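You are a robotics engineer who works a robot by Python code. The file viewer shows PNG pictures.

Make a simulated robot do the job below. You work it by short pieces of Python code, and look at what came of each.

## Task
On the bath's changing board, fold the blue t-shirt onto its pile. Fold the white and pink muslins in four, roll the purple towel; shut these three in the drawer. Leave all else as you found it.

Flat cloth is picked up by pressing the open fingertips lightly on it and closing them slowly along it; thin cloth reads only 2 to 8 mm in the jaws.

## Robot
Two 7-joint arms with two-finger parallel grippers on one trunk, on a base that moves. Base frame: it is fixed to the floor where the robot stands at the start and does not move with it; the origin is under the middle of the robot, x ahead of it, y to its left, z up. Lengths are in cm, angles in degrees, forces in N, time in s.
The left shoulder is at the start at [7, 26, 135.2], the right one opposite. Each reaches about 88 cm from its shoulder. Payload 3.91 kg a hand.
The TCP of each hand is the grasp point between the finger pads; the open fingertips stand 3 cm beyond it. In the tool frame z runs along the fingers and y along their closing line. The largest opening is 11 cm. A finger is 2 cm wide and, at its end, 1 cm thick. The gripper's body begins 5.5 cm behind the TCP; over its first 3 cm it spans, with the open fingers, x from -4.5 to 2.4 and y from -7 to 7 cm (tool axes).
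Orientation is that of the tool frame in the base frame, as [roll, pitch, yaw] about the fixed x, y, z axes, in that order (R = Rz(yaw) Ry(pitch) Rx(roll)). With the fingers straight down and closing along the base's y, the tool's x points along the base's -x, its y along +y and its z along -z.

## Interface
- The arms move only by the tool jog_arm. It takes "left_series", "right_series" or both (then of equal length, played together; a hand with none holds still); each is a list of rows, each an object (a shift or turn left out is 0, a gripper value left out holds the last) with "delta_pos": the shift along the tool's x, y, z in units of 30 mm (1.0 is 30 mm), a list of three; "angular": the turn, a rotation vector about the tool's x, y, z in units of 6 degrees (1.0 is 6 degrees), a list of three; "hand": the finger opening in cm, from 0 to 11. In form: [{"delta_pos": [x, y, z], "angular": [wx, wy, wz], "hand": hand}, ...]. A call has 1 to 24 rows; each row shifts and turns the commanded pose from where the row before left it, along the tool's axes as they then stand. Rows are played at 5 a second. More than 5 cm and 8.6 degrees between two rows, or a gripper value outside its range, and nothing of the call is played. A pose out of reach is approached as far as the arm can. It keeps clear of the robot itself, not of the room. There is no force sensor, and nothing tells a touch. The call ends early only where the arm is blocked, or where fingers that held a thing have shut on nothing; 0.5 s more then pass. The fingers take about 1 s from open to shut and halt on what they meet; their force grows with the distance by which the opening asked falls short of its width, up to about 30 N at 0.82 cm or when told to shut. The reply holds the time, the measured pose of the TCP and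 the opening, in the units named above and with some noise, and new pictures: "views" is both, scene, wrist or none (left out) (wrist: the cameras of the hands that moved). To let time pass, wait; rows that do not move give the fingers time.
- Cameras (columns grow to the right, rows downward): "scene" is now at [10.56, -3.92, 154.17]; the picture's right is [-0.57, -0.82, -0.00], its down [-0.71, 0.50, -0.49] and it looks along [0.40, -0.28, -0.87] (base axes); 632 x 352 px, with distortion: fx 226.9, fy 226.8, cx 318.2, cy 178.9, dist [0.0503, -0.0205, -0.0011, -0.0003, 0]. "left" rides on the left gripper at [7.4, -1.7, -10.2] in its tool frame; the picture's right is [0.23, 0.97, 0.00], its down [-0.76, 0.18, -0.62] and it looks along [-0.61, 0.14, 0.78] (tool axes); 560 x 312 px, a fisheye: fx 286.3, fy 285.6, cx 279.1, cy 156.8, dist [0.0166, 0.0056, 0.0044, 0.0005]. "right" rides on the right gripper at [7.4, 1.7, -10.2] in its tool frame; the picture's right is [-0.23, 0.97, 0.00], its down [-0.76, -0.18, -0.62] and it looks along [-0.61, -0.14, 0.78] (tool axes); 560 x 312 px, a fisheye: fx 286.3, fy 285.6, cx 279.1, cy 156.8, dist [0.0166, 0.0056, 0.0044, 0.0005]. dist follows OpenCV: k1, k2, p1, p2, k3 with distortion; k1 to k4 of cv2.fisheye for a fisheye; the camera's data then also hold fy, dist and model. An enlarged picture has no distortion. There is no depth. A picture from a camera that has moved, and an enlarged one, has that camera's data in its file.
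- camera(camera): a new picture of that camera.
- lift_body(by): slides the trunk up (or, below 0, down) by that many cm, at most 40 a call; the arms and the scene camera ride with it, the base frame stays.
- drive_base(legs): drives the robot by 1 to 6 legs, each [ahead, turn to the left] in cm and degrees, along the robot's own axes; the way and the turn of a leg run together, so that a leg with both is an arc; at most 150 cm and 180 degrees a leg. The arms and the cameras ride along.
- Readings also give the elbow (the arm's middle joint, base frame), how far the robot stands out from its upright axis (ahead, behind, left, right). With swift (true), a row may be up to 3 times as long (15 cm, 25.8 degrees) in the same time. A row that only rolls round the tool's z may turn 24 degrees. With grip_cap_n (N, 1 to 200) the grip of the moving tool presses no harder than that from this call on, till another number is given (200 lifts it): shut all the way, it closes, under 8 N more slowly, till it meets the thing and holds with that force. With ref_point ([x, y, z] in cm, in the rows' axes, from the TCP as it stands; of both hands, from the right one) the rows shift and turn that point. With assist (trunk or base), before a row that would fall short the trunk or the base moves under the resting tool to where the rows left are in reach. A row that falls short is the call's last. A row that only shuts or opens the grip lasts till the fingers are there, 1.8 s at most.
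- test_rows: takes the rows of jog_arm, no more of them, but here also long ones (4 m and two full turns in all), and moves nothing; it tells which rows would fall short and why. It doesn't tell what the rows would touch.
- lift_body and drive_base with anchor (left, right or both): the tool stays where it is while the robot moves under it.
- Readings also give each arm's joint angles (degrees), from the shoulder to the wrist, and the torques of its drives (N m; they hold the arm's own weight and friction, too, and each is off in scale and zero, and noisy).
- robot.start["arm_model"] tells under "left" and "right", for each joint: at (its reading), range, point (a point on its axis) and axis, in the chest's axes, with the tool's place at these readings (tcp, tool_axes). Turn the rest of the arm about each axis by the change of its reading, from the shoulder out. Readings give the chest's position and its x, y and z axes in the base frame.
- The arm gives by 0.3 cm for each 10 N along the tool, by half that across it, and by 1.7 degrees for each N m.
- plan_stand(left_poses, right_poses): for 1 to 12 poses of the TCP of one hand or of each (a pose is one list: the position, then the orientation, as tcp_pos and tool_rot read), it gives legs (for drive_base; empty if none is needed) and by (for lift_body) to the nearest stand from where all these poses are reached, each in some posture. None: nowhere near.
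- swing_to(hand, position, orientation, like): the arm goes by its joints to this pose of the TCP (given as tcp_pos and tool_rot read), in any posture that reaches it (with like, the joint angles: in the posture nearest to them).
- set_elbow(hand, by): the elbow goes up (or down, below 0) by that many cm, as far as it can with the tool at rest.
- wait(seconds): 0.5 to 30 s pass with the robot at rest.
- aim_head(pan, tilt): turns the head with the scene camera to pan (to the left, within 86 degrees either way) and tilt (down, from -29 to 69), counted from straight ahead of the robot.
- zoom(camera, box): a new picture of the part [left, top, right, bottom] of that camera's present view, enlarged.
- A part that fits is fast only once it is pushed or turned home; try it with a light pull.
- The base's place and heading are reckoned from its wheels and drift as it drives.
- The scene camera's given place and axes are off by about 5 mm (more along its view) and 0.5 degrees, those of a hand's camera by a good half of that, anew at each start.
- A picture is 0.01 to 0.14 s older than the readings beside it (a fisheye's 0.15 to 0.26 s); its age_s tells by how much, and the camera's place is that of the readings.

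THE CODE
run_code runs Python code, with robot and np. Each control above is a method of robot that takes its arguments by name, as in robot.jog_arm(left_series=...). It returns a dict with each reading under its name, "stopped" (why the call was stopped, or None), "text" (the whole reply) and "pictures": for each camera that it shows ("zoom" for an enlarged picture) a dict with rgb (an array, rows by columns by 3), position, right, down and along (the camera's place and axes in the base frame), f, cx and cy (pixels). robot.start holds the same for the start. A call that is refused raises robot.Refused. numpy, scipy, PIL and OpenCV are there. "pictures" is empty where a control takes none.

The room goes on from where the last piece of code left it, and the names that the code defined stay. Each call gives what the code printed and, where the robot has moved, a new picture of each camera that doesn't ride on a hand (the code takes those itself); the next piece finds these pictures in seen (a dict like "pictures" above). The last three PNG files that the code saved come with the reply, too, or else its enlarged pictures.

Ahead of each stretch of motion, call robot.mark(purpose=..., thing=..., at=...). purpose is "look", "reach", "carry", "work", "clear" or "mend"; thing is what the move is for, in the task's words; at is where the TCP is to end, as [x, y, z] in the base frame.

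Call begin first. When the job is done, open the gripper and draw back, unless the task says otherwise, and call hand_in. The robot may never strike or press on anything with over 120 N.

Request:
begin()

```text
The code runs in /workdir/runs/start0.
time_s: 0.0
left_tcp_pos: [38.54, -3.46, 90.81]
left_tool_rot: [180.0, 0.0, 180.0]
left_width: 10.99
left_joint angles: [16.5, -7.6, -51.6, 97.7, 19.8, -115.1, 33.4]
left_joint torques: [8.45, -9.35, 0.94, 8.22, 0.17, 0.21, -0.15]
left_elbow: [19.4, 18.6, 100.1]
right_tcp_pos: [31.25, -37.01, 85.92]
right_tool_rot: [180.0, 0.0, 180.0]
right_width: 10.99
right_joint angles: [41.8, 60.6, -79.4, 117.7, -69.8, -34.3, 138.5]
right_joint torques: [10.65, 6.2, 6.86, 4.45, 0.07, 0.04, 0.1]
right_elbow: [21.6, -57.5, 119.7]
trunk travel left (down, up): [-86.2, 7.8]
robot x, y, heading: [-0.11, -0.05, 0.0]
stands out: [44.0, 28.0, 32.0, 65.0]
chest position: [0.01, -0.03, 135.15]
chest axes: [[1.0, 0.0, -0.0001], [0.0, 1.0, 0.0002], [0.0001, -0.0002, 1.0]]
head pan, tilt: [-35.0, 60.6]
at 0 s; pictures: scene
```

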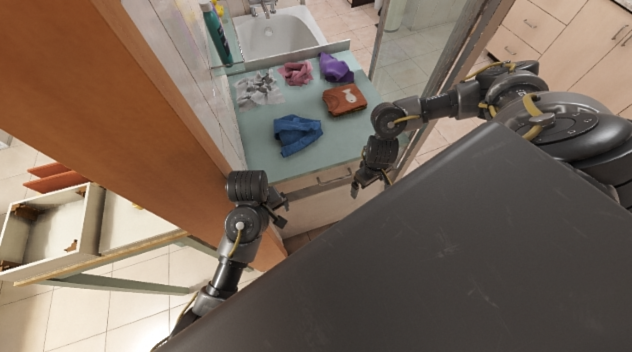

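```python
import json, os
from PIL import Image
print(robot.start.keys())
for k,v in robot.start.items():
    if k not in ('pictures','text'): print(k, v)
p=robot.start['pictures']['scene']
print({k:v for k,v in p.items() if k!='rgb'})
def save(pic,name,scale=1):
    im=Image.fromarray(pic['rgb'] if isinstance(pic,dict) else pic)
    if scale!=1: im=im.resize((int(im.width*scale),int(im.height*scale)),Image.LANCZOS)
    im.save(name)
z=robot.zoom(camera='scene',box=[215,30,405,200])
print(z['text'])
print({k:(v if k!='rgb' else v.shape) for k,v in z['pictures']['zoom'].items()})
save(z['pictures']['zoom'],'z0.png')
l=robot.camera(camera='left'); r=robot.camera(camera='right')
save(l['pictures']['left'],'l0.png',2); save(r['pictures']['right'],'r0.png',2)
print(l['text'])
print({k:v for k,v in l['pictures']['left'].items() if k!='rgb'})
```

```text
dict_keys(['stopped', 'text', 'time_s', 'left_tcp_pos', 'left_tool_rot', 'left_width', 'left_joint angles', 'left_joint torques', 'left_elbow', 'right_tcp_pos', 'right_tool_rot', 'right_width', 'right_joint angles', 'right_joint torques', 'right_elbow', 'trunk travel left (down, up)', 'robot x, y, heading', 'stands out', 'chest position', 'chest axes', 'head pan, tilt', 'pictures', 'arm_model'])
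stopped None
time_s 0.0
left_tcp_pos [38.54, -3.46, 90.81]
left_tool_rot [180.0, 0.0, 180.0]
left_width 10.99
left_joint angles [16.5, -7.6, -51.6, 97.7, 19.8, -115.1, 33.4]
left_joint torques [8.45, -9.35, 0.94, 8.22, 0.17, 0.21, -0.15]
left_elbow [19.4, 18.6, 100.1]
right_tcp_pos [31.25, -37.01, 85.92]
right_tool_rot [180.0, 0.0, 180.0]
right_width 10.99
right_joint angles [41.8, 60.6, -79.4, 117.7, -69.8, -34.3, 138.5]
right_joint torques [10.65, 6.2, 6.86, 4.45, 0.07, 0.04, 0.1]
right_elbow [21.6, -57.5, 119.7]
trunk travel left (down, up) [-86.2, 7.8]
robot x, y, heading [-0.11, -0.05, 0.0]
stands out [44.0, 28.0, 32.0, 65.0]
chest position [0.01, -0.03, 135.15]
chest axes [[1.0, 0.0, -0.0001], [0.0, 1.0, 0.0002], [0.0001, -0.0002, 1.0]]
head pan, tilt [-35.0, 60.6]
arm_model {'left': {'at': [16.51, -7.57, -51.6, 97.67, 19.79, -115.13, 33.43], 'range': [[-66.0, 170.0], [-23.0, 147.0], [-147.0, 147.0], [2.0, 144.0], [-84.0, 84.0], [-115.0, 115.0], [-172.0, 172.0]], 'point': [[6.98, 18.81, 0.0], [6.98, 26.05, 0.0], [10.18, 24.55, -10.79], [19.41, 18.65, -35.1], [32.66, 0.46, -28.63], [38.51, -3.41, -25.33], [38.51, -3.41, -30.83]], 'axis': [[0.0, -1.0, 0.0002], [0.9587, 0.0001, 0.2843], [-0.2819, 0.1319, 0.9503], [-0.7746, -0.6158, -0.1443], [-0.3549, 0.2344, 0.905], [-0.5515, -0.8341, -0.0002], [-0.0007, 0.0002, 1.0]], 'slides': [False, False, False, False, False, False, False], 'tcp': [38.52, -3.41, -44.33], 'tool_axes': [[-1.0, 0.0007, -0.0007], [0.0007, 1.0, -0.0002], [0.0007, -0.0002, -1.0]]}, 'right': {'at': [41.81, 60.62, -79.36, 117.73, -69.78, -34.3, 138.53], 'range': [[-66.0, 170.0], [-23.0, 147.0], [-147.0, 147.0], [2.0, 144.0], [-84.0, 84.0], [-115.0, 115.0], [-172.0, 172.0]], 'point': [[6.98, -18.75, 0.01], [6.98, -25.98, 0.01], [10.7, -35.88, -4.14], [21.56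, -57.46, -15.41], [34.5, -39.85, -23.8], [31.23, -36.96, -30.2], [31.23, -36.96, -35.7]], 'axis': [[0.0, -1.0, 0.0002], [-0.7453, -0.0002, -0.6667], [0.3271, -0.8714, -0.3655], [0.6252, -0.0905, 0.7752], [0.6193, -0.547, -0.5633], [0.6619, 0.7496, -0.0004], [0.0001, -0.0005, -1.0]], 'slides': [False, False, False, False, False, False, False], 'tcp': [31.23, -36.97, -49.2], 'tool_axes': [[-1.0, -0.0005, -0.0001], [-0.0005, 1.0, -0.0005], [0.0001, -0.0005, -1.0]]}}
{'position': array([ 10.56,  -3.92, 154.17]), 'right': array([-5.743e-01, -8.187e-01, -1.000e-04]), 'down': array([-0.7135,  0.5005, -0.4903]), 'along': array([ 0.4015, -0.2815, -0.8716]), 'f': 226.9, 'cx': 318.2, 'cy': 178.9, 'fy': 226.8, 'dist': array([ 0.0503, -0.0205, -0.0011, -0.0003,  0.    ]), 'model': 'radial', 'age_s': 0.029}
2.10 times; it has an f, cx and cy of its own
{'position': array([ 10.56,  -3.92, 154.17]), 'right': array([-5.743e-01, -8.187e-01, -1.000e-04]), 'down': array([-0.7135,  0.5005, -0.4903]), 'along': array([ 0.4015, -0.2815, -0.8716]), 'f': 476.6, 'cx': 332.7, 'cy': 306.7, 'age_s': 0.029, 'rgb': (351, 632, 3)}
taken
{'position': array([ 31.21,  -5.27, 101.11]), 'right': array([-2.268e-01,  9.739e-01, -5.000e-04]), 'down': array([0.7621, 0.1778, 0.6225]), 'along': array([ 0.6064,  0.1409, -0.7826]), 'f': 286.3, 'cx': 279.1, 'cy': 156.8, 'fy': 285.6, 'dist': array([0.0166, 0.0056, 0.0044, 0.0005]), 'model': 'fisheye', 'age_s': 0.235}
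at 0 s; pictures: z0.png, l0.png, r0.png
```

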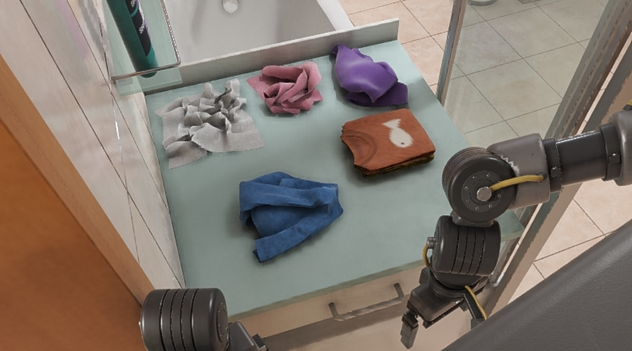

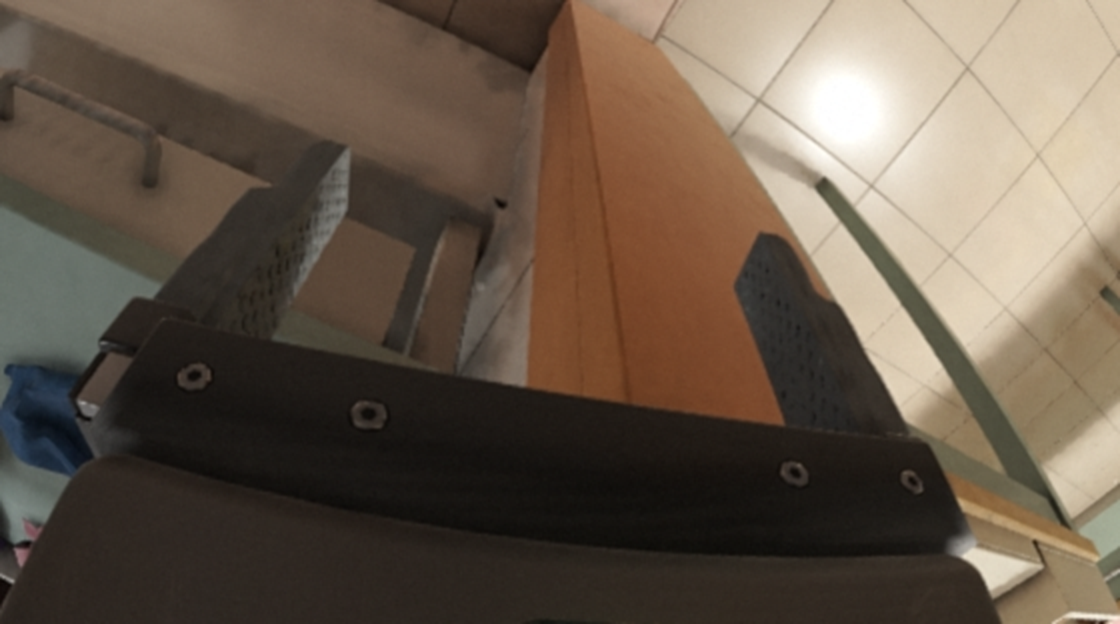

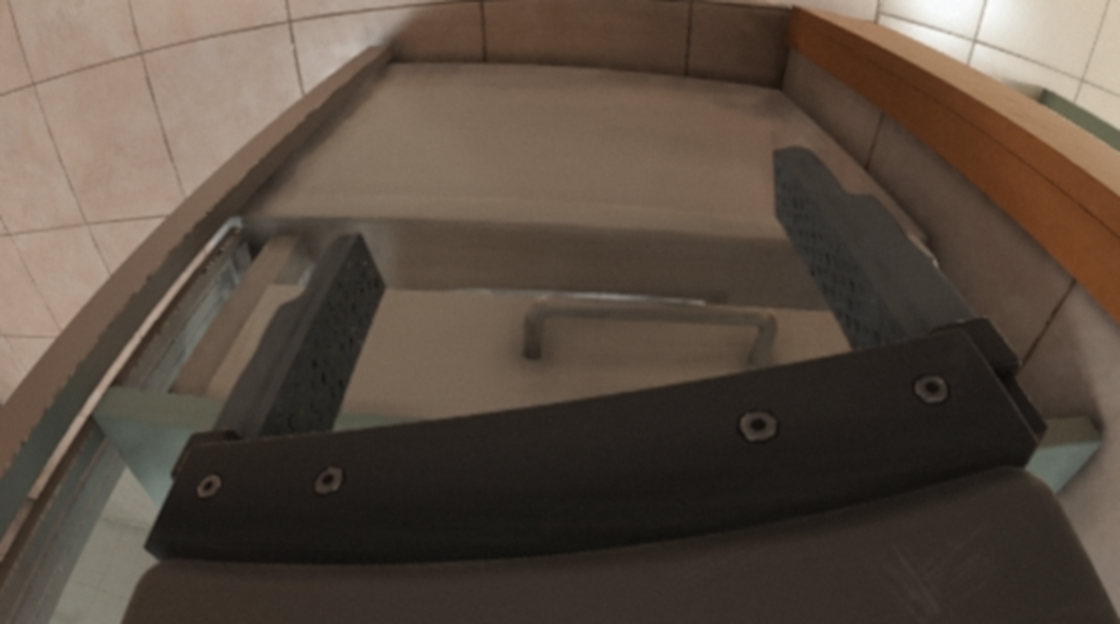

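```python
import cv2
from scipy.spatial.transform import Rotation as Rot
def camR(p): return np.array([p['right'],p['down'],p['along']])
def ray(p,u,v):
    K=np.array([[p['f'],0,p['cx']],[0,p.get('fy',p['f']),p['cy']],[0,0,1.]])
    pt=np.array([[[u,v]]],float)
    m=p.get('model')
    if m=='fisheye': x,y=cv2.fisheye.undistortPoints(pt,K,np.array(p['dist'],float))[0,0]
    elif m=='radial': x,y=cv2.undistortPointsIter(pt,K,np.array(p['dist'],float),None,None,(3,50,1e-9))[0,0]
    else: x,y=(u-p['cx'])/p['f'],(v-p['cy'])/p['f']
    d=camR(p).T@np.array([x,y,1.]); return d/np.linalg.norm(d)
def onz(p,u,v,z):
    d=ray(p,u,v); o=np.array(p['position'],float); return o+d*(z-o[2])/d[2]
def proj(p,P):
    P=np.atleast_2d(np.array(P,float)); c=(P-np.array(p['position']))@camR(p).T
    K=np.array([[p['f'],0,p['cx']],[0,p.get('fy',p['f']),p['cy']],[0,0,1.]])
    m=p.get('model')
    if m=='fisheye': return cv2.fisheye.projectPoints(c[None],np.zeros(3),np.zeros(3),K,np.array(p['dist'],float))[0][0]
    d=np.array(p['dist'],float) if m=='radial' else np.zeros(5)
    return cv2.projectPoints(c,np.zeros(3),np.zeros(3),K,d)[0][:,0]
def tri(*obs):
    A=np.zeros((3,3));b=np.zeros(3)
    for p,u,v in obs:
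        d=ray(p,u,v);M=np.eye(3)-np.outer(d,d);A+=M;b+=M@np.array(p['position'])
    X=np.linalg.solve(A,b)
    return X,[float(np.linalg.norm(np.cross(X-np.array(p['position']),ray(p,u,v)))) for p,u,v in obs]
np.set_printoptions(precision=2,suppress=True)
L0=l['pictures']['left'];R0=r['pictures']['right'];Z0=z['pictures']['zoom']
z1=robot.zoom(camera='scene',box=[290,150,390,206])['pictures']['zoom'];save(z1,'z1.png',2)
z2=robot.zoom(camera='scene',box=[220,40,380,130])['pictures']['zoom'];save(z2,'z2.png',2)
save(robot.start['pictures']['scene'],'s0.png',2.5)
```

```text
at 0 s; pictures: z1.png, z2.png, s0.png
```

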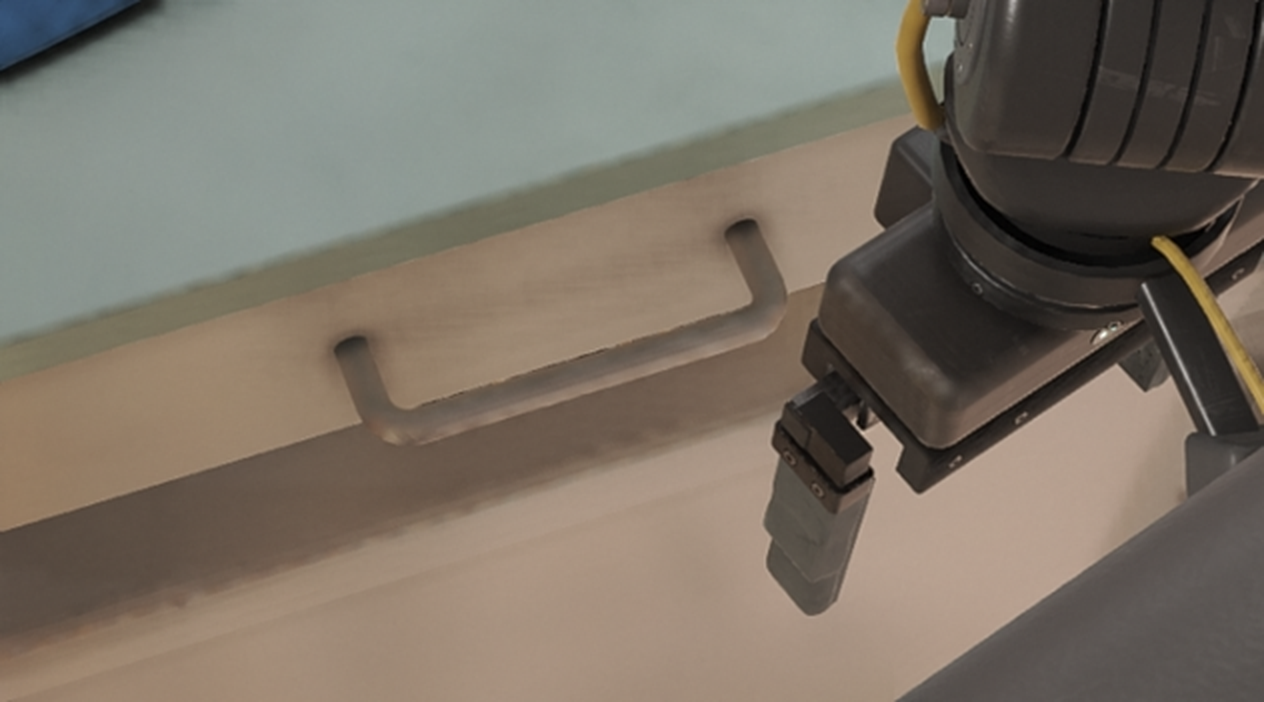

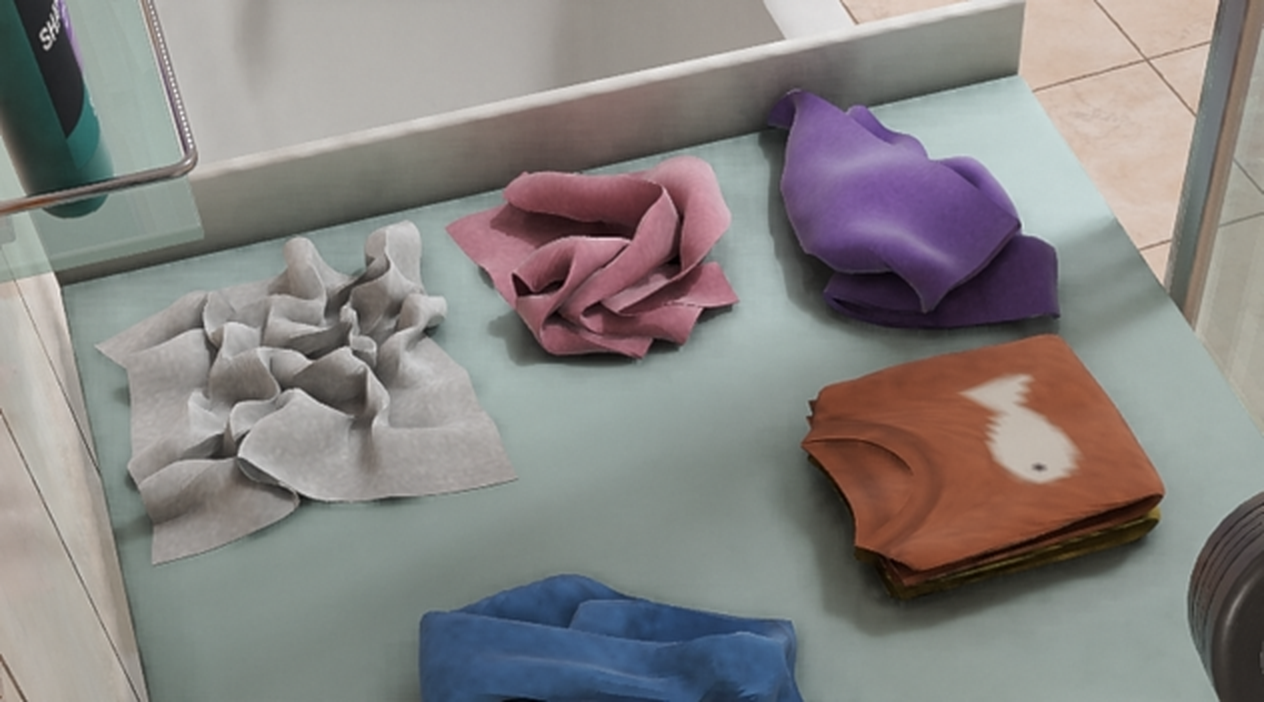

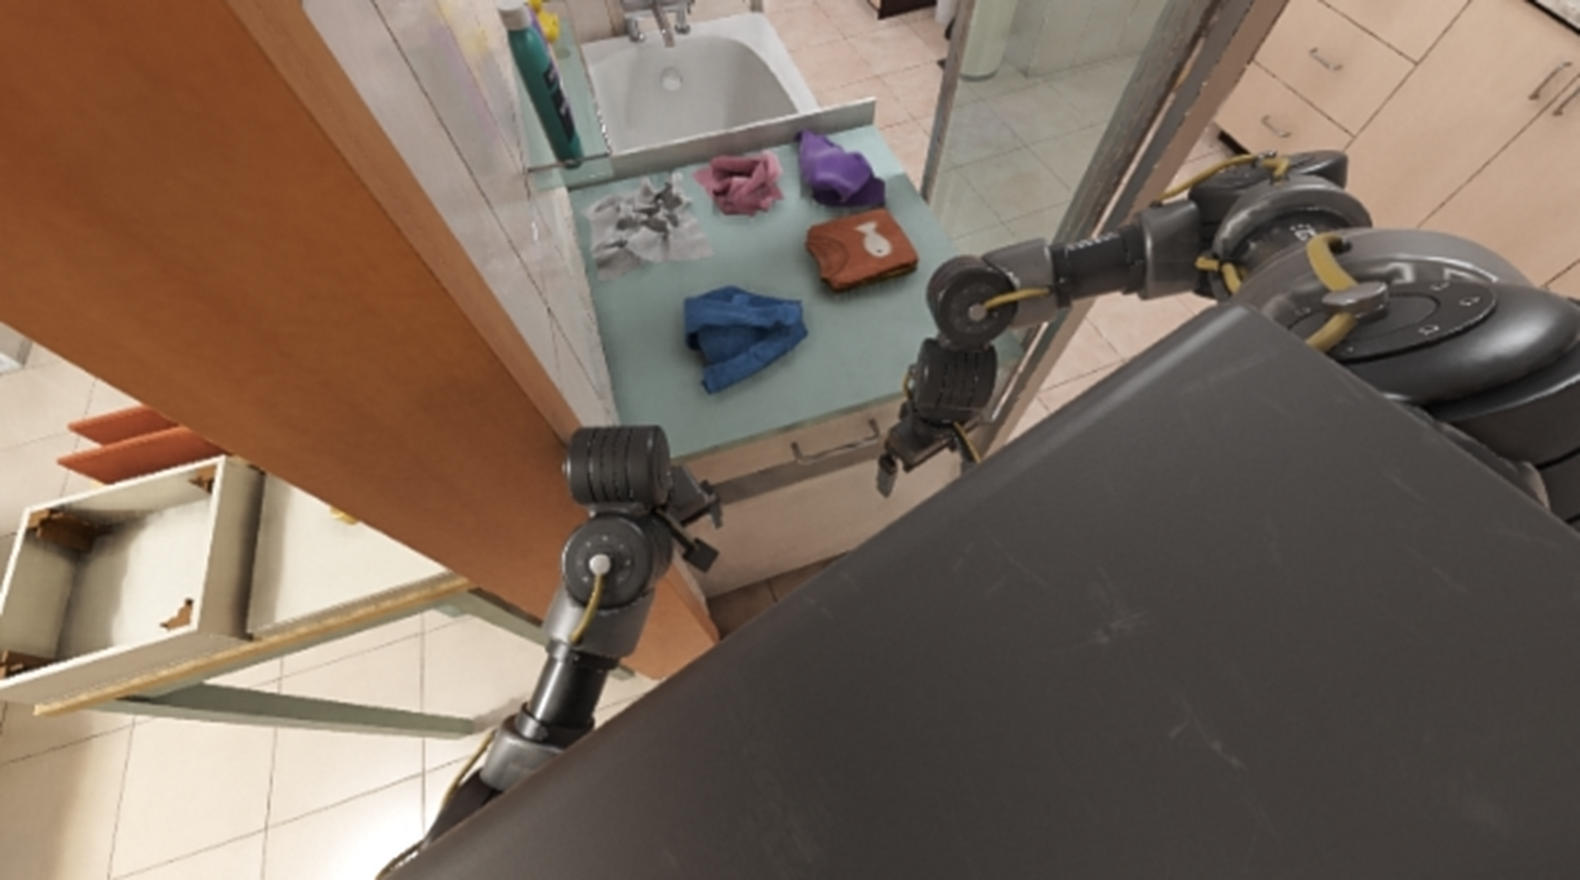

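```python
S0=robot.start['pictures']['scene']
h=lambda p,u,v,s=2:(p,(u+.5)/s-.5,(v+.5)/s-.5)
print('left post base',tri(h(z1,350,345),h(L0,150,183)))
print('left corner',tri(h(z1,398,425),h(L0,150,138),h(R0,766,320)))
print('right post base',tri(h(z1,742,228),h(R0,533,353),h(L0,5,115)))
print('right corner',tri(h(z1,770,310),h(R0,535,314),h(L0,12,78)))
for zz in (66,70,74,78):
    print(zz,[onz(*h(S0,u,v,2.5),zz)[:2] for u,v in [(566,190),(875,125),(625,430),(675,455),(900,392),(1022,345)]])
zr=robot.zoom(camera='right',box=[0,80,200,260])['pictures']['zoom'];save(zr,'zr.png',2)
z3=robot.zoom(camera='scene',box=[360,90,440,190])['pictures']['zoom'];save(z3,'z3.png',2)
z4=robot.zoom(camera='scene',box=[180,0,280,110])['pictures']['zoom'];save(z4,'z4.png',2)
```

```text
left post base (array([ 51.69, -32.  ,  67.36]), [0.32196127972969546, 0.3219612797296873])
left corner (array([ 45.85, -28.81,  71.95]), [1.2718189101197128, 0.8171343966500966, 0.565307141286382])
right post base (array([ 45.48, -42.77,  71.61]), [1.3887080597084778, 0.933560206985379, 0.526985777866786])
right corner (array([ 42.81, -41.88,  71.1 ]), [1.322954417537524, 0.829795801798722, 0.5973384589225661])
66 [array([138.94, -28.05]), array([ 117.36, -103.5 ]), array([72. , -9.2]), array([ 62.31, -14.04]), array([ 49.86, -55.35]), array([ 44.69, -82.08])]
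70 [array([133.12, -26.96]), array([112.52, -98.99]), array([69.21, -8.96]), array([ 59.96, -13.58]), array([ 48.08, -53.01]), array([ 43.14, -78.53])]
74 [array([127.29, -25.86]), array([107.67, -94.47]), array([66.42, -8.72]), array([ 57.62, -13.12]), array([ 46.29, -50.68]), array([ 41.59, -74.99])]
78 [array([121.47, -24.77]), array([102.83, -89.95]), array([63.63, -8.48]), array([ 55.27, -12.66]), array([ 44.51, -48.35]), array([ 40.04, -71.44])]
at 0 s; pictures: zr.png, z3.png, z4.png
```

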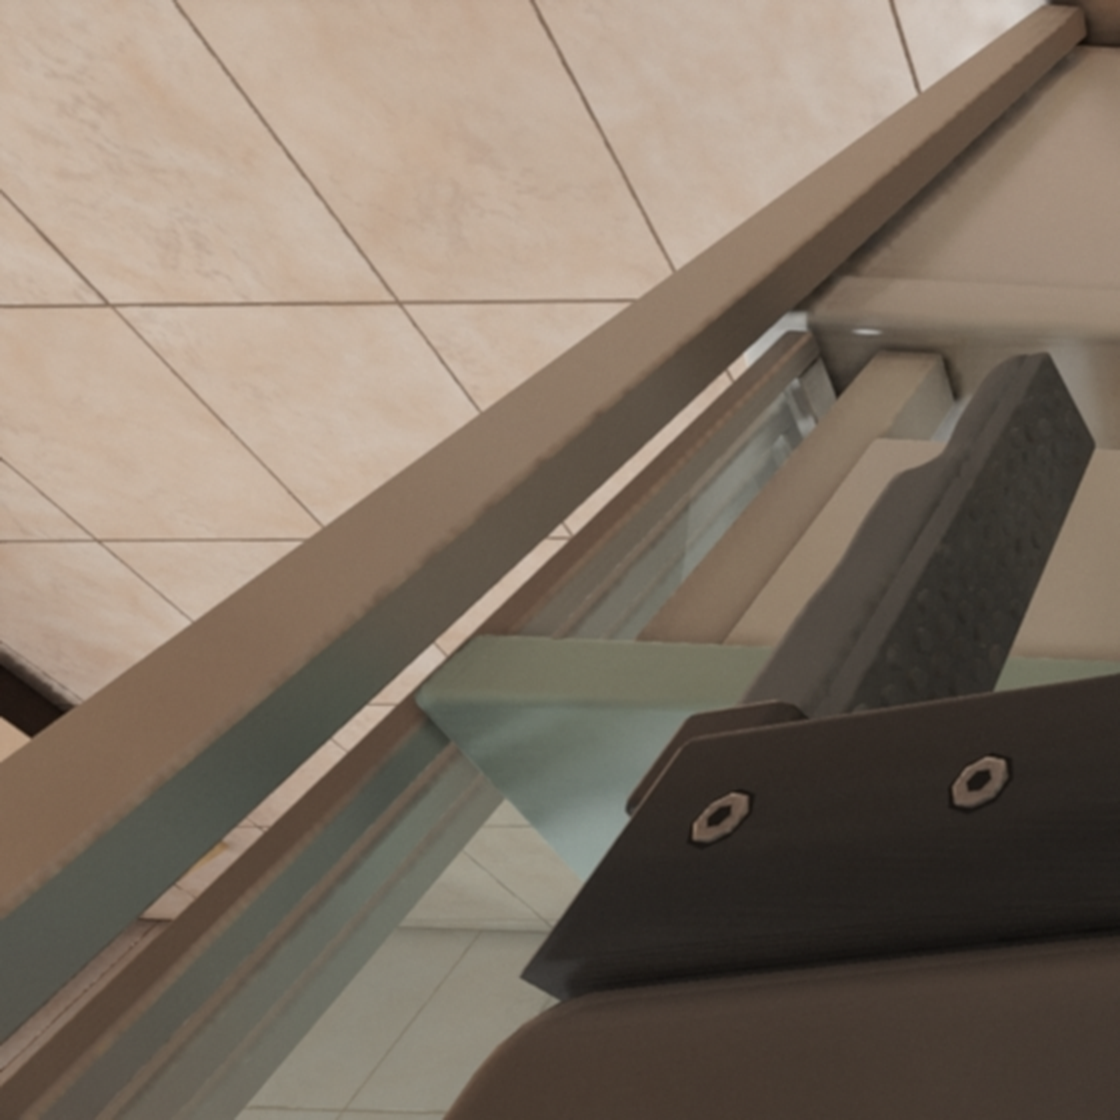

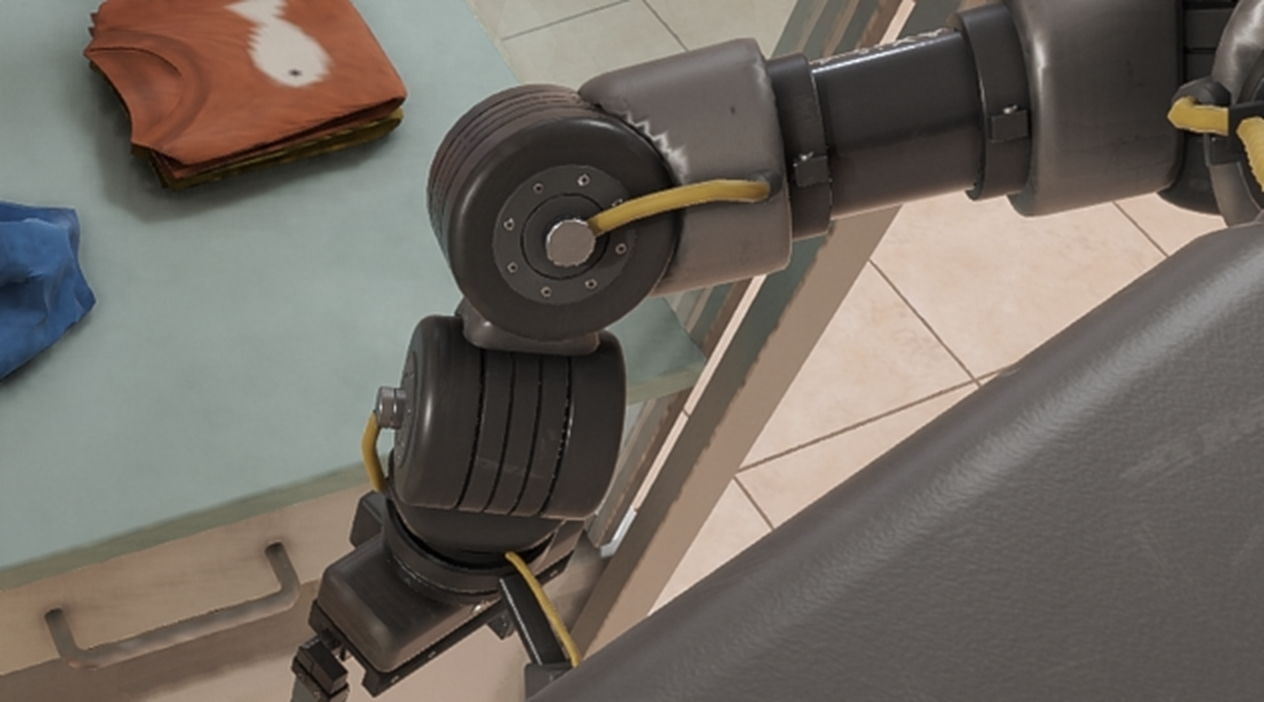

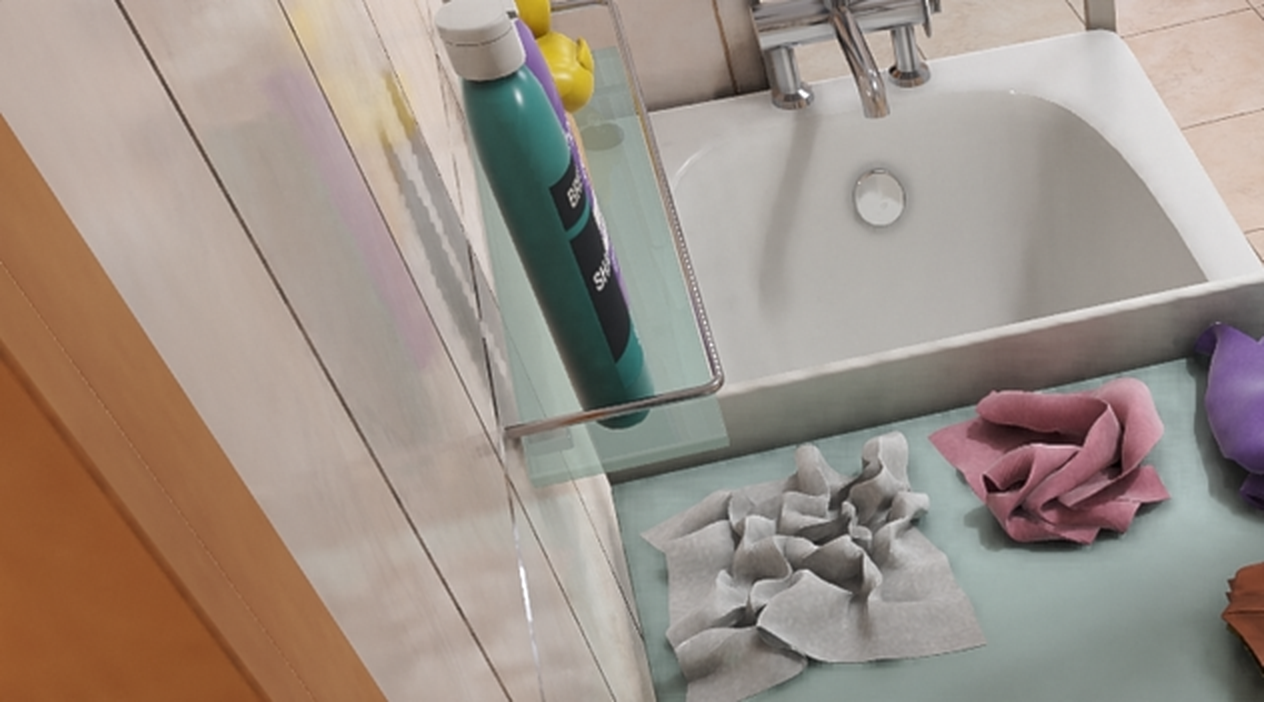

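```python
for P in [(30.25,-31.5,82.92),(32.25,-31.5,82.92),(30.25,-30.5,82.92),(32.25,-30.5,82.92),(31.25,-43,82.92)]:
    print(P,(proj(z1,P)[0]+.5)*2-.5,(proj(R0,P)[0]+.5)*2-.5)
print('board FR corner',tri(h(z3,706,353),h(zr,418,700)))
print('board FR corner under',tri(h(z3,697,385),h(zr,478,637)))
print('floor pts R0:',[onz(*h(R0,u,v),0) for u,v in [(390,62),(783,88),(792,8),(385,42),(793,48)]])
print('floor pts L0:',[onz(*h(L0,u,v),0) for u,v in [(530,70),(570,2),(655,40),(548,42)]])
print('floor pts S0:',[onz(*h(S0,u,v,2.5),0) for u,v in [(708,597),(720,640),(850,552),(665,680)]])
print('floor zr',[onz(*h(zr,u,v),0) for u,v in [(1085,42),(1080,8),(1048,2)]])
```

```text
(30.25, -31.5, 82.92) [773.54 621.89] [758.  153.1]
(32.25, -31.5, 82.92) [727.7  567.54] [761.35 219.3 ]
(30.25, -30.5, 82.92) [744.96 641.22] [794.15 147.58]
(32.25, -30.5, 82.92) [699.26 586.48] [795.23 213.59]
(31.25, -43, 82.92) [1064.21  384.1 ] [356.52 268.24]
board FR corner (array([ 39.59, -71.49,  77.1 ]), [0.7121338925858954, 0.7121338925859023])
board FR corner under (array([ 39.17, -71.22,  74.69]), [0.8863241506389058, 0.886324150638908])
floor pts R0: [array([ 38.35, -68.22,   0.  ]), array([57.52, -2.54,  0.  ]), array([43.22,  0.27,  0.  ]), array([ 34.7 , -67.88,   0.  ]), array([50.37, -0.14,  0.  ])]
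floor pts L0: [array([57.06, -4.48,  0.  ]), array([43.52, -0.49,  0.  ]), array([46.37, 15.39,  0.  ]), array([51.35, -2.52,  0.  ])]
floor pts S0: [array([57.38, -7.56,  0.  ]), array([45.93, -4.44,  0.  ]), array([ 45.27, -46.78,   0.  ]), array([45.65, 11.81,  0.  ])]
floor zr [array([ 38.43, -68.03,   0.  ]), array([ 35.58, -67.24,   0.  ]), array([ 34.43, -69.95,   0.  ])]
at 0 s; pictures: none, as the robot has not moved
```

```python
AM=robot.start['arm_model']
ST={k:v for k,v in robot.start.items() if k not in('pictures','text','arm_model')}
def fk_c(side,q):
    m=AM[side];R=np.eye(3);t=np.zeros(3);pts=[];axs=[]
    for i in range(7):
        a=np.array(m['axis'][i],float);a/=np.linalg.norm(a);p=np.array(m['point'][i],float)
        pw=R@p+t;aw=R@a;pts.append(pw);axs.append(aw)
        Ri=Rot.from_rotvec(aw*np.radians(q[i]-m['at'][i])).as_matrix()
        R=Ri@R;t=Ri@(t-pw)+pw
    T=np.array(m['tool_axes'],float).T
    return R@np.array(m['tcp'])+t,R@T,np.array(pts),np.array(axs)
for s in ('left','right'):
    p,R,pts,axs=fk_c(s,[0]*7);print(s,p,'\n',R,'\n',pts,'\n',axs)
t=robot.test_rows(left_series=[{'delta_pos':[1,0,0]}]*3,right_series=[{'delta_pos':[0,1,0]}]*3)
print(t)
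print(robot.plan_stand(left_poses=[[100,-30,78,180,0,164],[62,-20,78,180,0,164]],right_poses=[[90,-75,78,180,0,164],[52,-55,78,180,0,164]]))
print([a for a in dir(robot) if not a.startswith('_')])
```

```text
left [  6.99  26.04 -87.8 ] 
 [[-1. -0.  0.]
 [-0.  1. -0.]
 [-0. -0. -1.]] 
 [[  6.98  18.81   0.  ]
 [  6.98  26.05  -0.  ]
 [  6.98  26.05 -11.35]
 [ 10.09  26.05 -37.84]
 [  6.99  26.04 -61.05]
 [  6.99  26.04 -68.8 ]
 [  6.99  26.04 -74.3 ]] 
 [[ 0. -1.  0.]
 [ 1.  0.  0.]
 [-0.  0.  1.]
 [ 0. -1.  0.]
 [ 1.  0.  0.]
 [ 0. -1.  0.]
 [-0.  0.  1.]]
right [  6.98 -26.   -87.78] 
 [[-1.  0. -0.]
 [ 0.  1. -0.]
 [ 0. -0. -1.]] 
 [[  6.98 -18.75   0.01]
 [  6.98 -25.98   0.01]
 [  6.98 -25.98 -11.35]
 [ 10.08 -25.99 -37.83]
 [  6.98 -25.99 -61.03]
 [  6.98 -25.99 -68.78]
 [  6.98 -25.99 -74.28]] 
 [[ 0. -1.  0.]
 [-1. -0. -0.]
 [ 0. -0. -1.]
 [-0. -1.  0.]
 [-1.  0. -0.]
 [-0. -1.  0.]
 [-0. -0. -1.]]
{'stopped': None, 'text': "left hand would fall short: row 1, 2, 3 (row 1: the arm would meet the robot's body; short by 2.1 cm and 0.0 degrees; another posture of the arm reaches the last pose; with assist the robot looks for a place from which the rows are in reach)", 'left hand would fall short': "row 1, 2, 3 (row 1: the arm would meet the robot's body; short by 2.1 cm and 0.0 degrees; another posture of the arm reaches the last pose; with assist the robot looks for a place from which the rows are in reach)", 'pictures': {}}
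{'stopped': None, 'text': 'legs: None\nby: None', 'legs': None, 'by': None, 'pictures': {}}
['Refused', 'start']
at 0 s; pictures: scene
```

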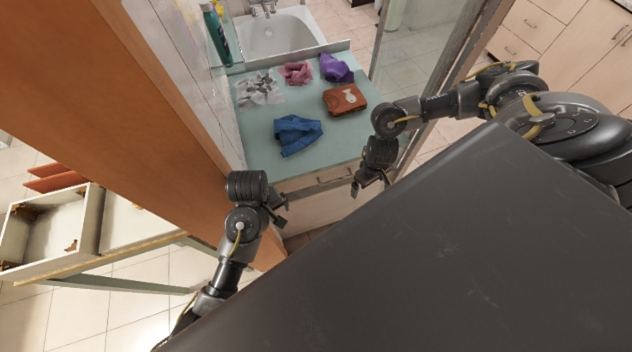

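```python
TH=np.radians(-16.2)
def B2W(P):
    P=np.array(P,float);c,s=np.cos(TH),np.sin(TH);Q=P.copy()
    Q[...,0]=c*P[...,0]-s*P[...,1];Q[...,1]=s*P[...,0]+c*P[...,1];return Q
def W2B(P):
    P=np.array(P,float);c,s=np.cos(-TH),np.sin(-TH);Q=P.copy()
    Q[...,0]=c*P[...,0]-s*P[...,1];Q[...,1]=s*P[...,0]+c*P[...,1];return Q
ZB=77.0
def ortho(pics,u0=50,u1=130,v0=-62,v1=18,z=None,k=12,grid=5,name=None):
    z=ZB if z is None else z
    if isinstance(pics,dict): pics=[pics]
    H=int((u1-u0)*k);W=int((v1-v0)*k)
    uu,vv=np.meshgrid(u1-(np.arange(H)+.5)/k,v1-(np.arange(W)+.5)/k,indexing='ij')
    P=B2W(np.stack([uu,vv,np.full_like(uu,z)],-1).reshape(-1,3))
    out=np.zeros((H,W,3),np.uint8)
    for p in pics:
        c=(P-np.array(p['position']))@camR(p).T
        if p.get('model'): px=proj(p,P)
        else: px=np.stack([c[:,0]/c[:,2]*p['f']+p['cx'],c[:,1]/c[:,2]*p['f']+p['cy']],-1)
        px=px.reshape(H,W,2).astype(np.float32);hh,ww=p['rgb'].shape[:2]
        ok=(px[...,0]>1)&(px[...,0]<ww-2)&(px[...,1]>1)&(px[...,1]<hh-2)&(c[:,2].reshape(H,W)>0)
        im=cv2.remap(np.ascontiguousarray(p['rgb']),px[...,0],px[...,1],cv2.INTER_CUBIC)
        out[ok]=im[ok]
    raw=out.copy()
    if grid:
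        ov=out.copy()
        for u in range(int(np.ceil(u0/grid)*grid),int(u1)+1,grid):
            y=int((u1-u)*k);cv2.line(ov,(0,y),(W,y),(255,255,0),1)
        for v in range(int(np.ceil(v0/grid)*grid),int(v1)+1,grid):
            x=int((v1-v)*k);cv2.line(ov,(x,0),(x,H),(255,255,0),1)
        out=cv2.addWeighted(ov,.25,out,.75,0)
        for u in range(int(np.ceil(u0/grid)*grid),int(u1)+1,grid):
            cv2.putText(out,str(u),(2,int((u1-u)*k)+4),0,.45,(255,255,0),1,cv2.LINE_AA)
        for v in range(int(np.ceil(v0/grid)*grid),int(v1)+1,grid):
            cv2.putText(out,str(v),(int((v1-v)*k)-10,12),0,.45,(255,255,0),1,cv2.LINE_AA)
    if name: Image.fromarray(out).save(name)
    return raw
def zoomP(cam,box): return robot.zoom(camera=cam,box=[int(b) for b in box])['pictures']['zoom']
tiles=[zoomP('scene',[x,y,x+110,y+62]) for y in (40,85,130) for x in (215,310)]
ortho([S0]+tiles,name='o0.png')
zb=zoomP('scene',[250,105,350,163]);save(zb,'zb.png',2)
```

```text
at 0 s; pictures: o0.png, zb.png
```

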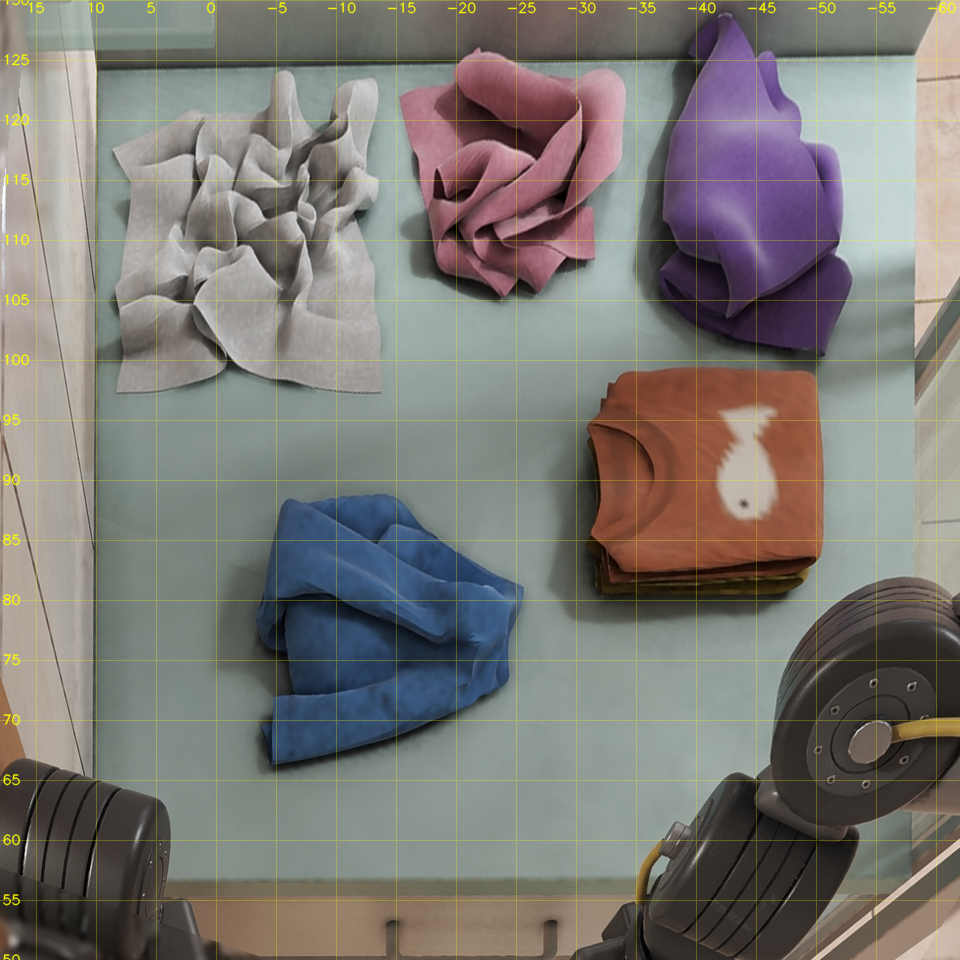

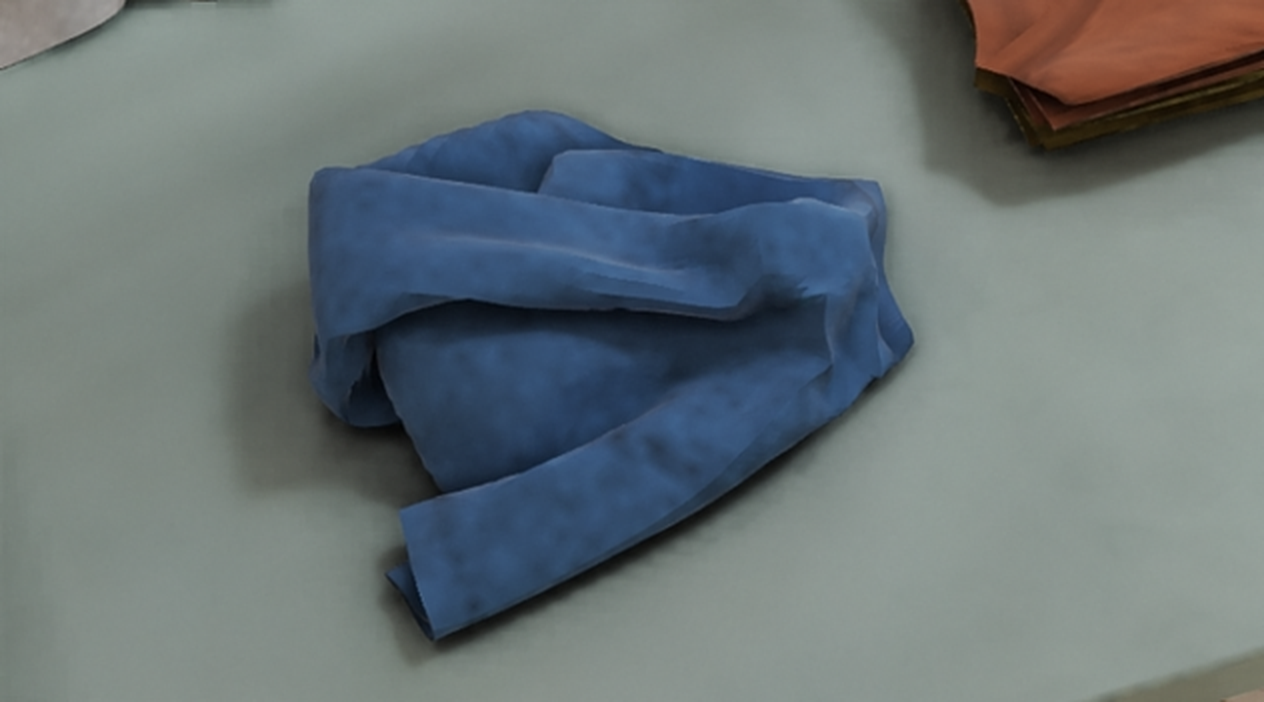

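```python
import time
from scipy.optimize import least_squares
def upd(r):
    for k,v in r.items():
        if k not in('pictures','text'): ST[k]=v
    return r
def chest():
    return np.array(ST['chest position'],float),np.array(ST['chest axes'],float).T
def chestAt(u,v,hd=0,z=135.15):
    p=B2W([u,v,z]);return p,Rot.from_euler('z',np.degrees(TH)+hd,degrees=True).as_matrix()
def fk(side,q,ch=None):
    c,C=chest() if ch is None else ch
    p,R,pts,axs=fk_c(side,q);return C@p+c,C@R,pts@C.T+c,axs@C.T
def rpy(R): return Rot.from_matrix(R).as_euler('xyz',degrees=True)
def Rm(e): return Rot.from_euler('xyz',e,degrees=True).as_matrix()
def ik(side,p,R,q0,ch=None,ey=None,wq=0.002):
    rg=np.array(AM[side]['range'],float);c,C=chest() if ch is None else ch;sg=1 if side=='left' else -1
    q0=np.clip(q0,rg[:,0]+1.01,rg[:,1]-1.01)
    def f(q):
        pp,RR,pts,_=fk(side,q,(c,C))
        e=[*(pp-p),*(Rot.from_matrix(RR@R.T).as_rotvec()*40),*(wq*(q-q0))]
        if ey is not None: e.append(0.05*(sg*(C.T@(pts[3]-c))[1]-ey))
        return e
    s=least_squares(f,q0,bounds=(rg[:,0]+1,rg[:,1]-1))
    return s.x,float(np.linalg.norm(s.fun[:6]))
def spheres(side,q,ch=None):
    p,R,pts,axs=fk(side,q,ch);S=[]
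    for a,b,r,n in((pts[1],pts[3],6,6),(pts[3],pts[4],5.5,4),(pts[4],pts[5],5.5,2)):
        for t in np.linspace(0,1,n): S.append([*(a+(b-a)*t),r])
    for o,r in(((0,0,-13),5),((-1,4,-7.5),3.8),((-1,-4,-7.5),3.8),((7.4,1.7*(1 if side=='right' else -1),-11),3),((0,6,1.5),1.5),((0,-6,1.5),1.5)):
        S.append([*(p+R@np.array(o,float)),r])
    return np.array(S)
BOX={'wall':([41,12.0,0],[200,28,250]),'post':([52,-58.5,0],[56.5,-54,250]),'glass':([56,-60,0],[110,-56.5,250]),'board':([55.5,-57,0],[125,12,77]),'handle':([51,-30,68],[56,-13,74]),'pile':([80,-49,77],[97,-30,83])}
def clear(S,skip=()):
    P=W2B(S[:,:3]);o={}
    for k,(lo,hi) in BOX.items():
        if k in skip: continue
        d=np.linalg.norm(np.maximum(np.maximum(np.array(lo)-P,P-np.array(hi)),0),axis=1)-S[:,3];o[k]=(round(float(d.min()),1),int(d.argmin()))
    return o
for s in('left','right'): print(s,clear(spheres(s,ST[s+'_joint angles'])))
def tilted(t,yaw=0):  # fingers down, tilted forward by t, world heading yaw
    return Rot.from_euler('z',yaw,degrees=True).as_matrix()@Rot.from_euler('y',-t,degrees=True).as_matrix()@np.diag([-1.,1,-1])
for s,sg in(('left',1),('right',-1)):
  for P,t in(((33,20,92),30),((36,20,92),25),((40,18,94),30),((30,22,92),35)):
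    q,e=ik(s,np.array([P[0],sg*P[1],P[2]]),tilted(t),np.array([-20,10,-10,115,0,-70,0.]),ey=29)
    print(s,P,t,q,round(e,2),fk(s,q)[2][3])
for zt in (140,143,146): print(onz(S0,497,122,zt),onz(S0,160,346,zt))
```

```text
left {'wall': (-0.6, 13), 'post': (55.3, 14), 'glass': (58.6, 14), 'board': (18.6, 17), 'handle': (22.6, 17), 'pile': (50.2, 17)}
right {'wall': (30.9, 13), 'post': (10.0, 5), 'glass': (14.6, 5), 'board': (13.9, 17), 'handle': (12.5, 17), 'pile': (35.2, 14)}
left (33, 20, 92) 30 [-17.42   4.94  -3.05 136.88 -56.93 -88.69  62.62] 0.01 [-1.34 29.12 98.25]
left (36, 20, 92) 25 [-13.52   5.43  -9.72 132.67 -25.49 -94.28  36.39] 0.0 [ 1.15 29.09 97.77]
left (40, 18, 94) 30 [ -6.29   5.73 -12.18 130.37 -35.04 -94.6   48.12] 0.0 [ 5.88 29.15 97.34]
left (30, 22, 92) 35 [-22.91  -2.7  -28.16 141.04  83.   -64.86 -68.59] 0.15 [-5.16 22.78 99.34]
right (33, 20, 92) 30 [-17.4    5.04  -3.13 136.88 -56.77 -88.68  62.59] 0.01 [ -1.34 -29.17  98.25]
right (36, 20, 92) 25 [-13.49   5.52  -9.83 132.66 -25.31 -94.28  36.36] 0.0 [  1.16 -29.13  97.77]
right (40, 18, 94) 30 [ -6.26   5.82 -12.28 130.36 -34.84 -94.6   48.07] 0.0 [  5.89 -29.2   97.34]
right (30, 22, 92) 35 [-22.87  -2.76 -28.09 141.02  83.   -64.89 -68.67] 0.15 [ -5.15 -22.73  99.33]
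[ 13.08 -23.4  140.  ] [ 13.79   3.41 140.  ]
[ 12.55 -19.28 143.  ] [ 13.11   1.85 143.  ]
[ 12.01 -15.15 146.  ] [ 12.42   0.3  146.  ]
at 0 s; pictures: none, as the robot has not moved
```

```python
def toolR(tilt=0,spin=0,head=0,side_tilt=0):
    # fingers down; spun about the fingers by spin (left positive, seen from above); then leaned forward by tilt in heading head (world deg)
    return Rot.from_euler('z',head,degrees=True).as_matrix()@Rot.from_euler('y',-tilt,degrees=True).as_matrix()@Rot.from_euler('x',side_tilt,degrees=True).as_matrix()@Rot.from_euler('z',spin,degrees=True).as_matrix()@np.diag([-1.,1,-1])
Rr=toolR(25,70);print(Rr,rpy(Rr))
q0=np.array(ST['right_joint angles'])
qR,e=ik('right',np.array([37,-19,90.]),Rr,np.array([-13,5,-10,130,0,-85,60.]),ey=30);print(qR,e,fk('right',qR)[2][3])
for t in np.linspace(0,1,9):
    q=q0+(qR-q0)*t;p,R,pts,_=fk('right',q);print(p,pts[3],clear(spheres('right',q),skip=('wall','pile','glass')))
robot.mark(purpose='look',thing='floor to the right of the robot',at=ST['right_tcp_pos'])
r=upd(robot.aim_head(pan=-75,tilt=50));S1=r['pictures']['scene'];save(S1,'s1.png',2)
```

```text
[[-0.31 -0.85  0.42]
 [-0.94  0.34  0.  ]
 [-0.14 -0.4  -0.91]] [-156.34    8.31 -108.26]
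[-11.06   7.13 -11.11 127.88 -35.21 -91.5  -21.66] 0.002201295699170779 [  2.76 -30.11  97.65]
[ 31.2  -37.    85.91] [ 21.57 -57.48 119.71] {'post': (10.0, 5), 'board': (13.9, 17), 'handle': (12.5, 17)}
[ 34.39 -29.46  85.7 ] [ 22.03 -54.86 115.6 ] {'post': (11.2, 5), 'board': (11.2, 17), 'handle': (10.1, 17)}
[ 36.84 -22.71  86.63] [ 21.52 -51.92 111.52] {'post': (13.7, 5), 'board': (10.5, 17), 'handle': (10.4, 17)}
[ 38.78 -17.46  88.34] [ 20.06 -48.71 107.67] {'post': (17.0, 5), 'board': (11.5, 17), 'handle': (13.1, 17)}
[ 40.3  -14.17  90.25] [ 17.75 -45.27 104.26] {'post': (21.2, 5), 'board': (13.4, 17), 'handle': (17.2, 17)}
[ 41.28 -13.    91.72] [ 14.71 -41.65 101.43] {'post': (25.9, 5), 'board': (15.2, 17), 'handle': (19.9, 17)}
[ 41.37 -13.76  92.26] [ 11.08 -37.89  99.33] {'post': (31.1, 5), 'board': (16.1, 17), 'handle': (20.7, 17)}
[ 40.09 -15.98  91.64] [  7.03 -34.03  98.05] {'post': (35.7, 8), 'board': (15.9, 17), 'handle': (19.3, 17)}
[ 37. -19.  90.] [  2.76 -30.11  97.65] {'post': (37.4, 9), 'board': (14.9, 17), 'handle': (16.6, 17)}
at 1 s; pictures: scene, s1.png
```

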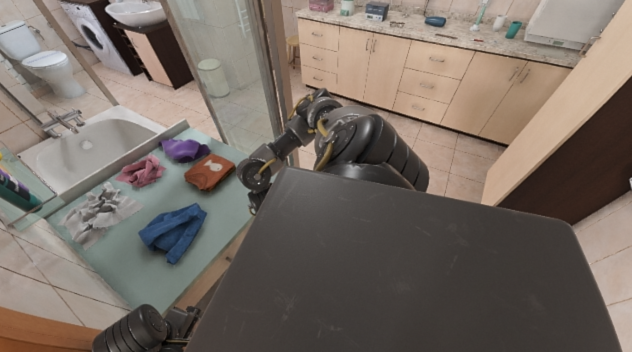

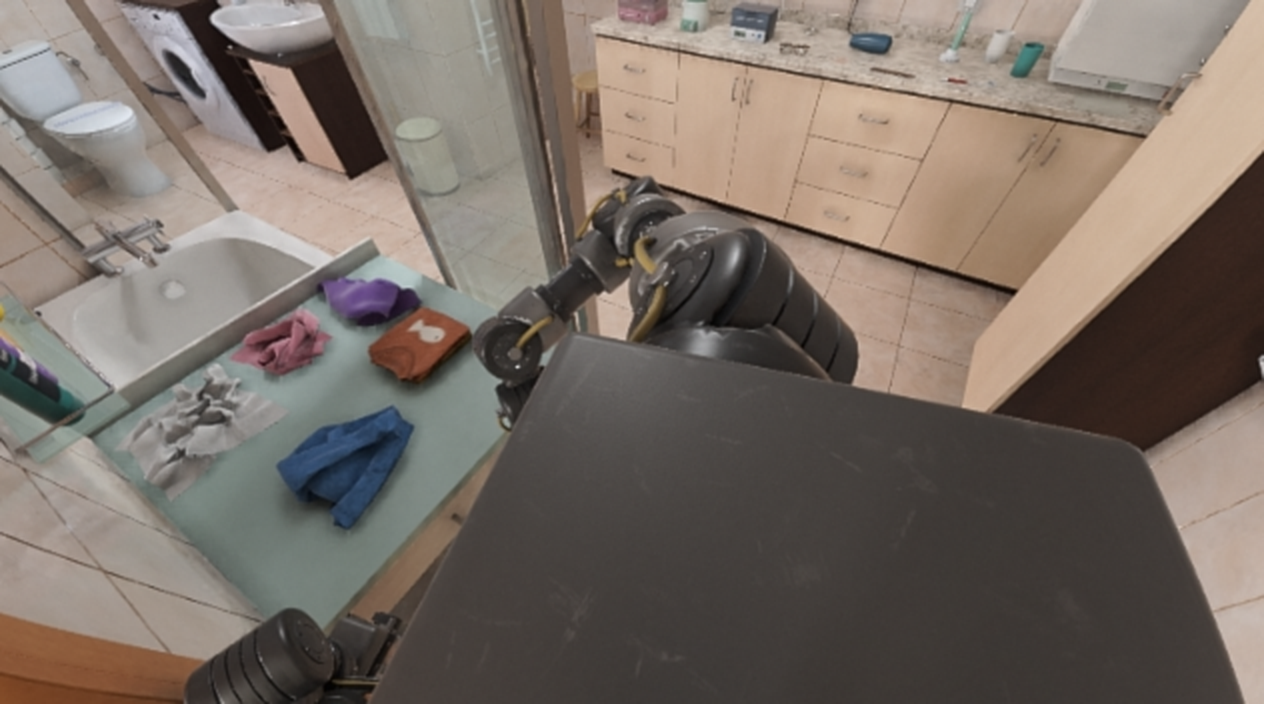

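```python
for u,v in [(1150,450),(1260,382),(963,405),(975,345),(1015,292)]:
    print((u,v),onz(*h(S1,u,v),0),onz(*h(S1,u,v),10))
robot.mark(purpose='reach',thing='blue t-shirt',at=[37,-19,90])
r=upd(robot.swing_to(hand='right',position=[37,-19,90],orientation=[float(x) for x in rpy(Rr)],like=[float(x) for x in qR]));print(r['text'])
R1=robot.camera(camera='right')['pictures']['right'];save(R1,'r1.png',2)
```

```text
(1150, 450) [-155.34 -140.23    0.  ] [-144.9  -131.71   10.  ]
(1260, 382) [-214.48 -188.82    0.  ] [-200.24 -177.18   10.  ]
(963, 405) [ -92.73 -144.2     0.  ] [ -86.31 -135.42   10.  ]
(975, 345) [-103.54 -180.73    0.  ] [ -96.43 -169.6    10.  ]
(1015, 292) [-128.83 -223.89    0.  ] [-120.1  -209.99   10.  ]
time_s: 5.0
left_tcp_pos: [38.55, -3.48, 90.8]
left_tool_rot: [180.0, 0.0, 180.0]
left_width: 10.99
left_joint angles: [16.5, -7.6, -51.6, 97.6, 19.8, -115.1, 33.4]
left_joint torques: [8.36, -8.85, 0.95, 8.32, 0.19, 0.23, -0.16]
left_elbow: [19.4, 18.6, 100.1]
right_tcp_pos: [37.04, -19.05, 89.94]
right_tool_rot: [-156.2, 8.1, -108.2]
right_width: 10.99
right_joint angles: [-10.8, 8.2, -12.3, 127.8, -34.3, -91.4, -21.1]
right_joint torques: [4.47, -1.31, 1.53, 7.87, 0.41, 0.22, 0.09]
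right_elbow: [3.0, -30.8, 97.7]
trunk travel left (down, up): [-86.2, 7.8]
robot x, y, heading: [-0.11, -0.05, 0.0]
stands out: [44.0, 28.0, 32.0, 37.0]
chest position: [0.02, -0.04, 135.16]
chest axes: [[1.0, 0.0, -0.0002], [0.0, 1.0, 0.0003], [0.0002, -0.0003, 1.0]]
head pan, tilt: [-74.9, 50.0]
at 5 s; pictures: scene, r1.png
```

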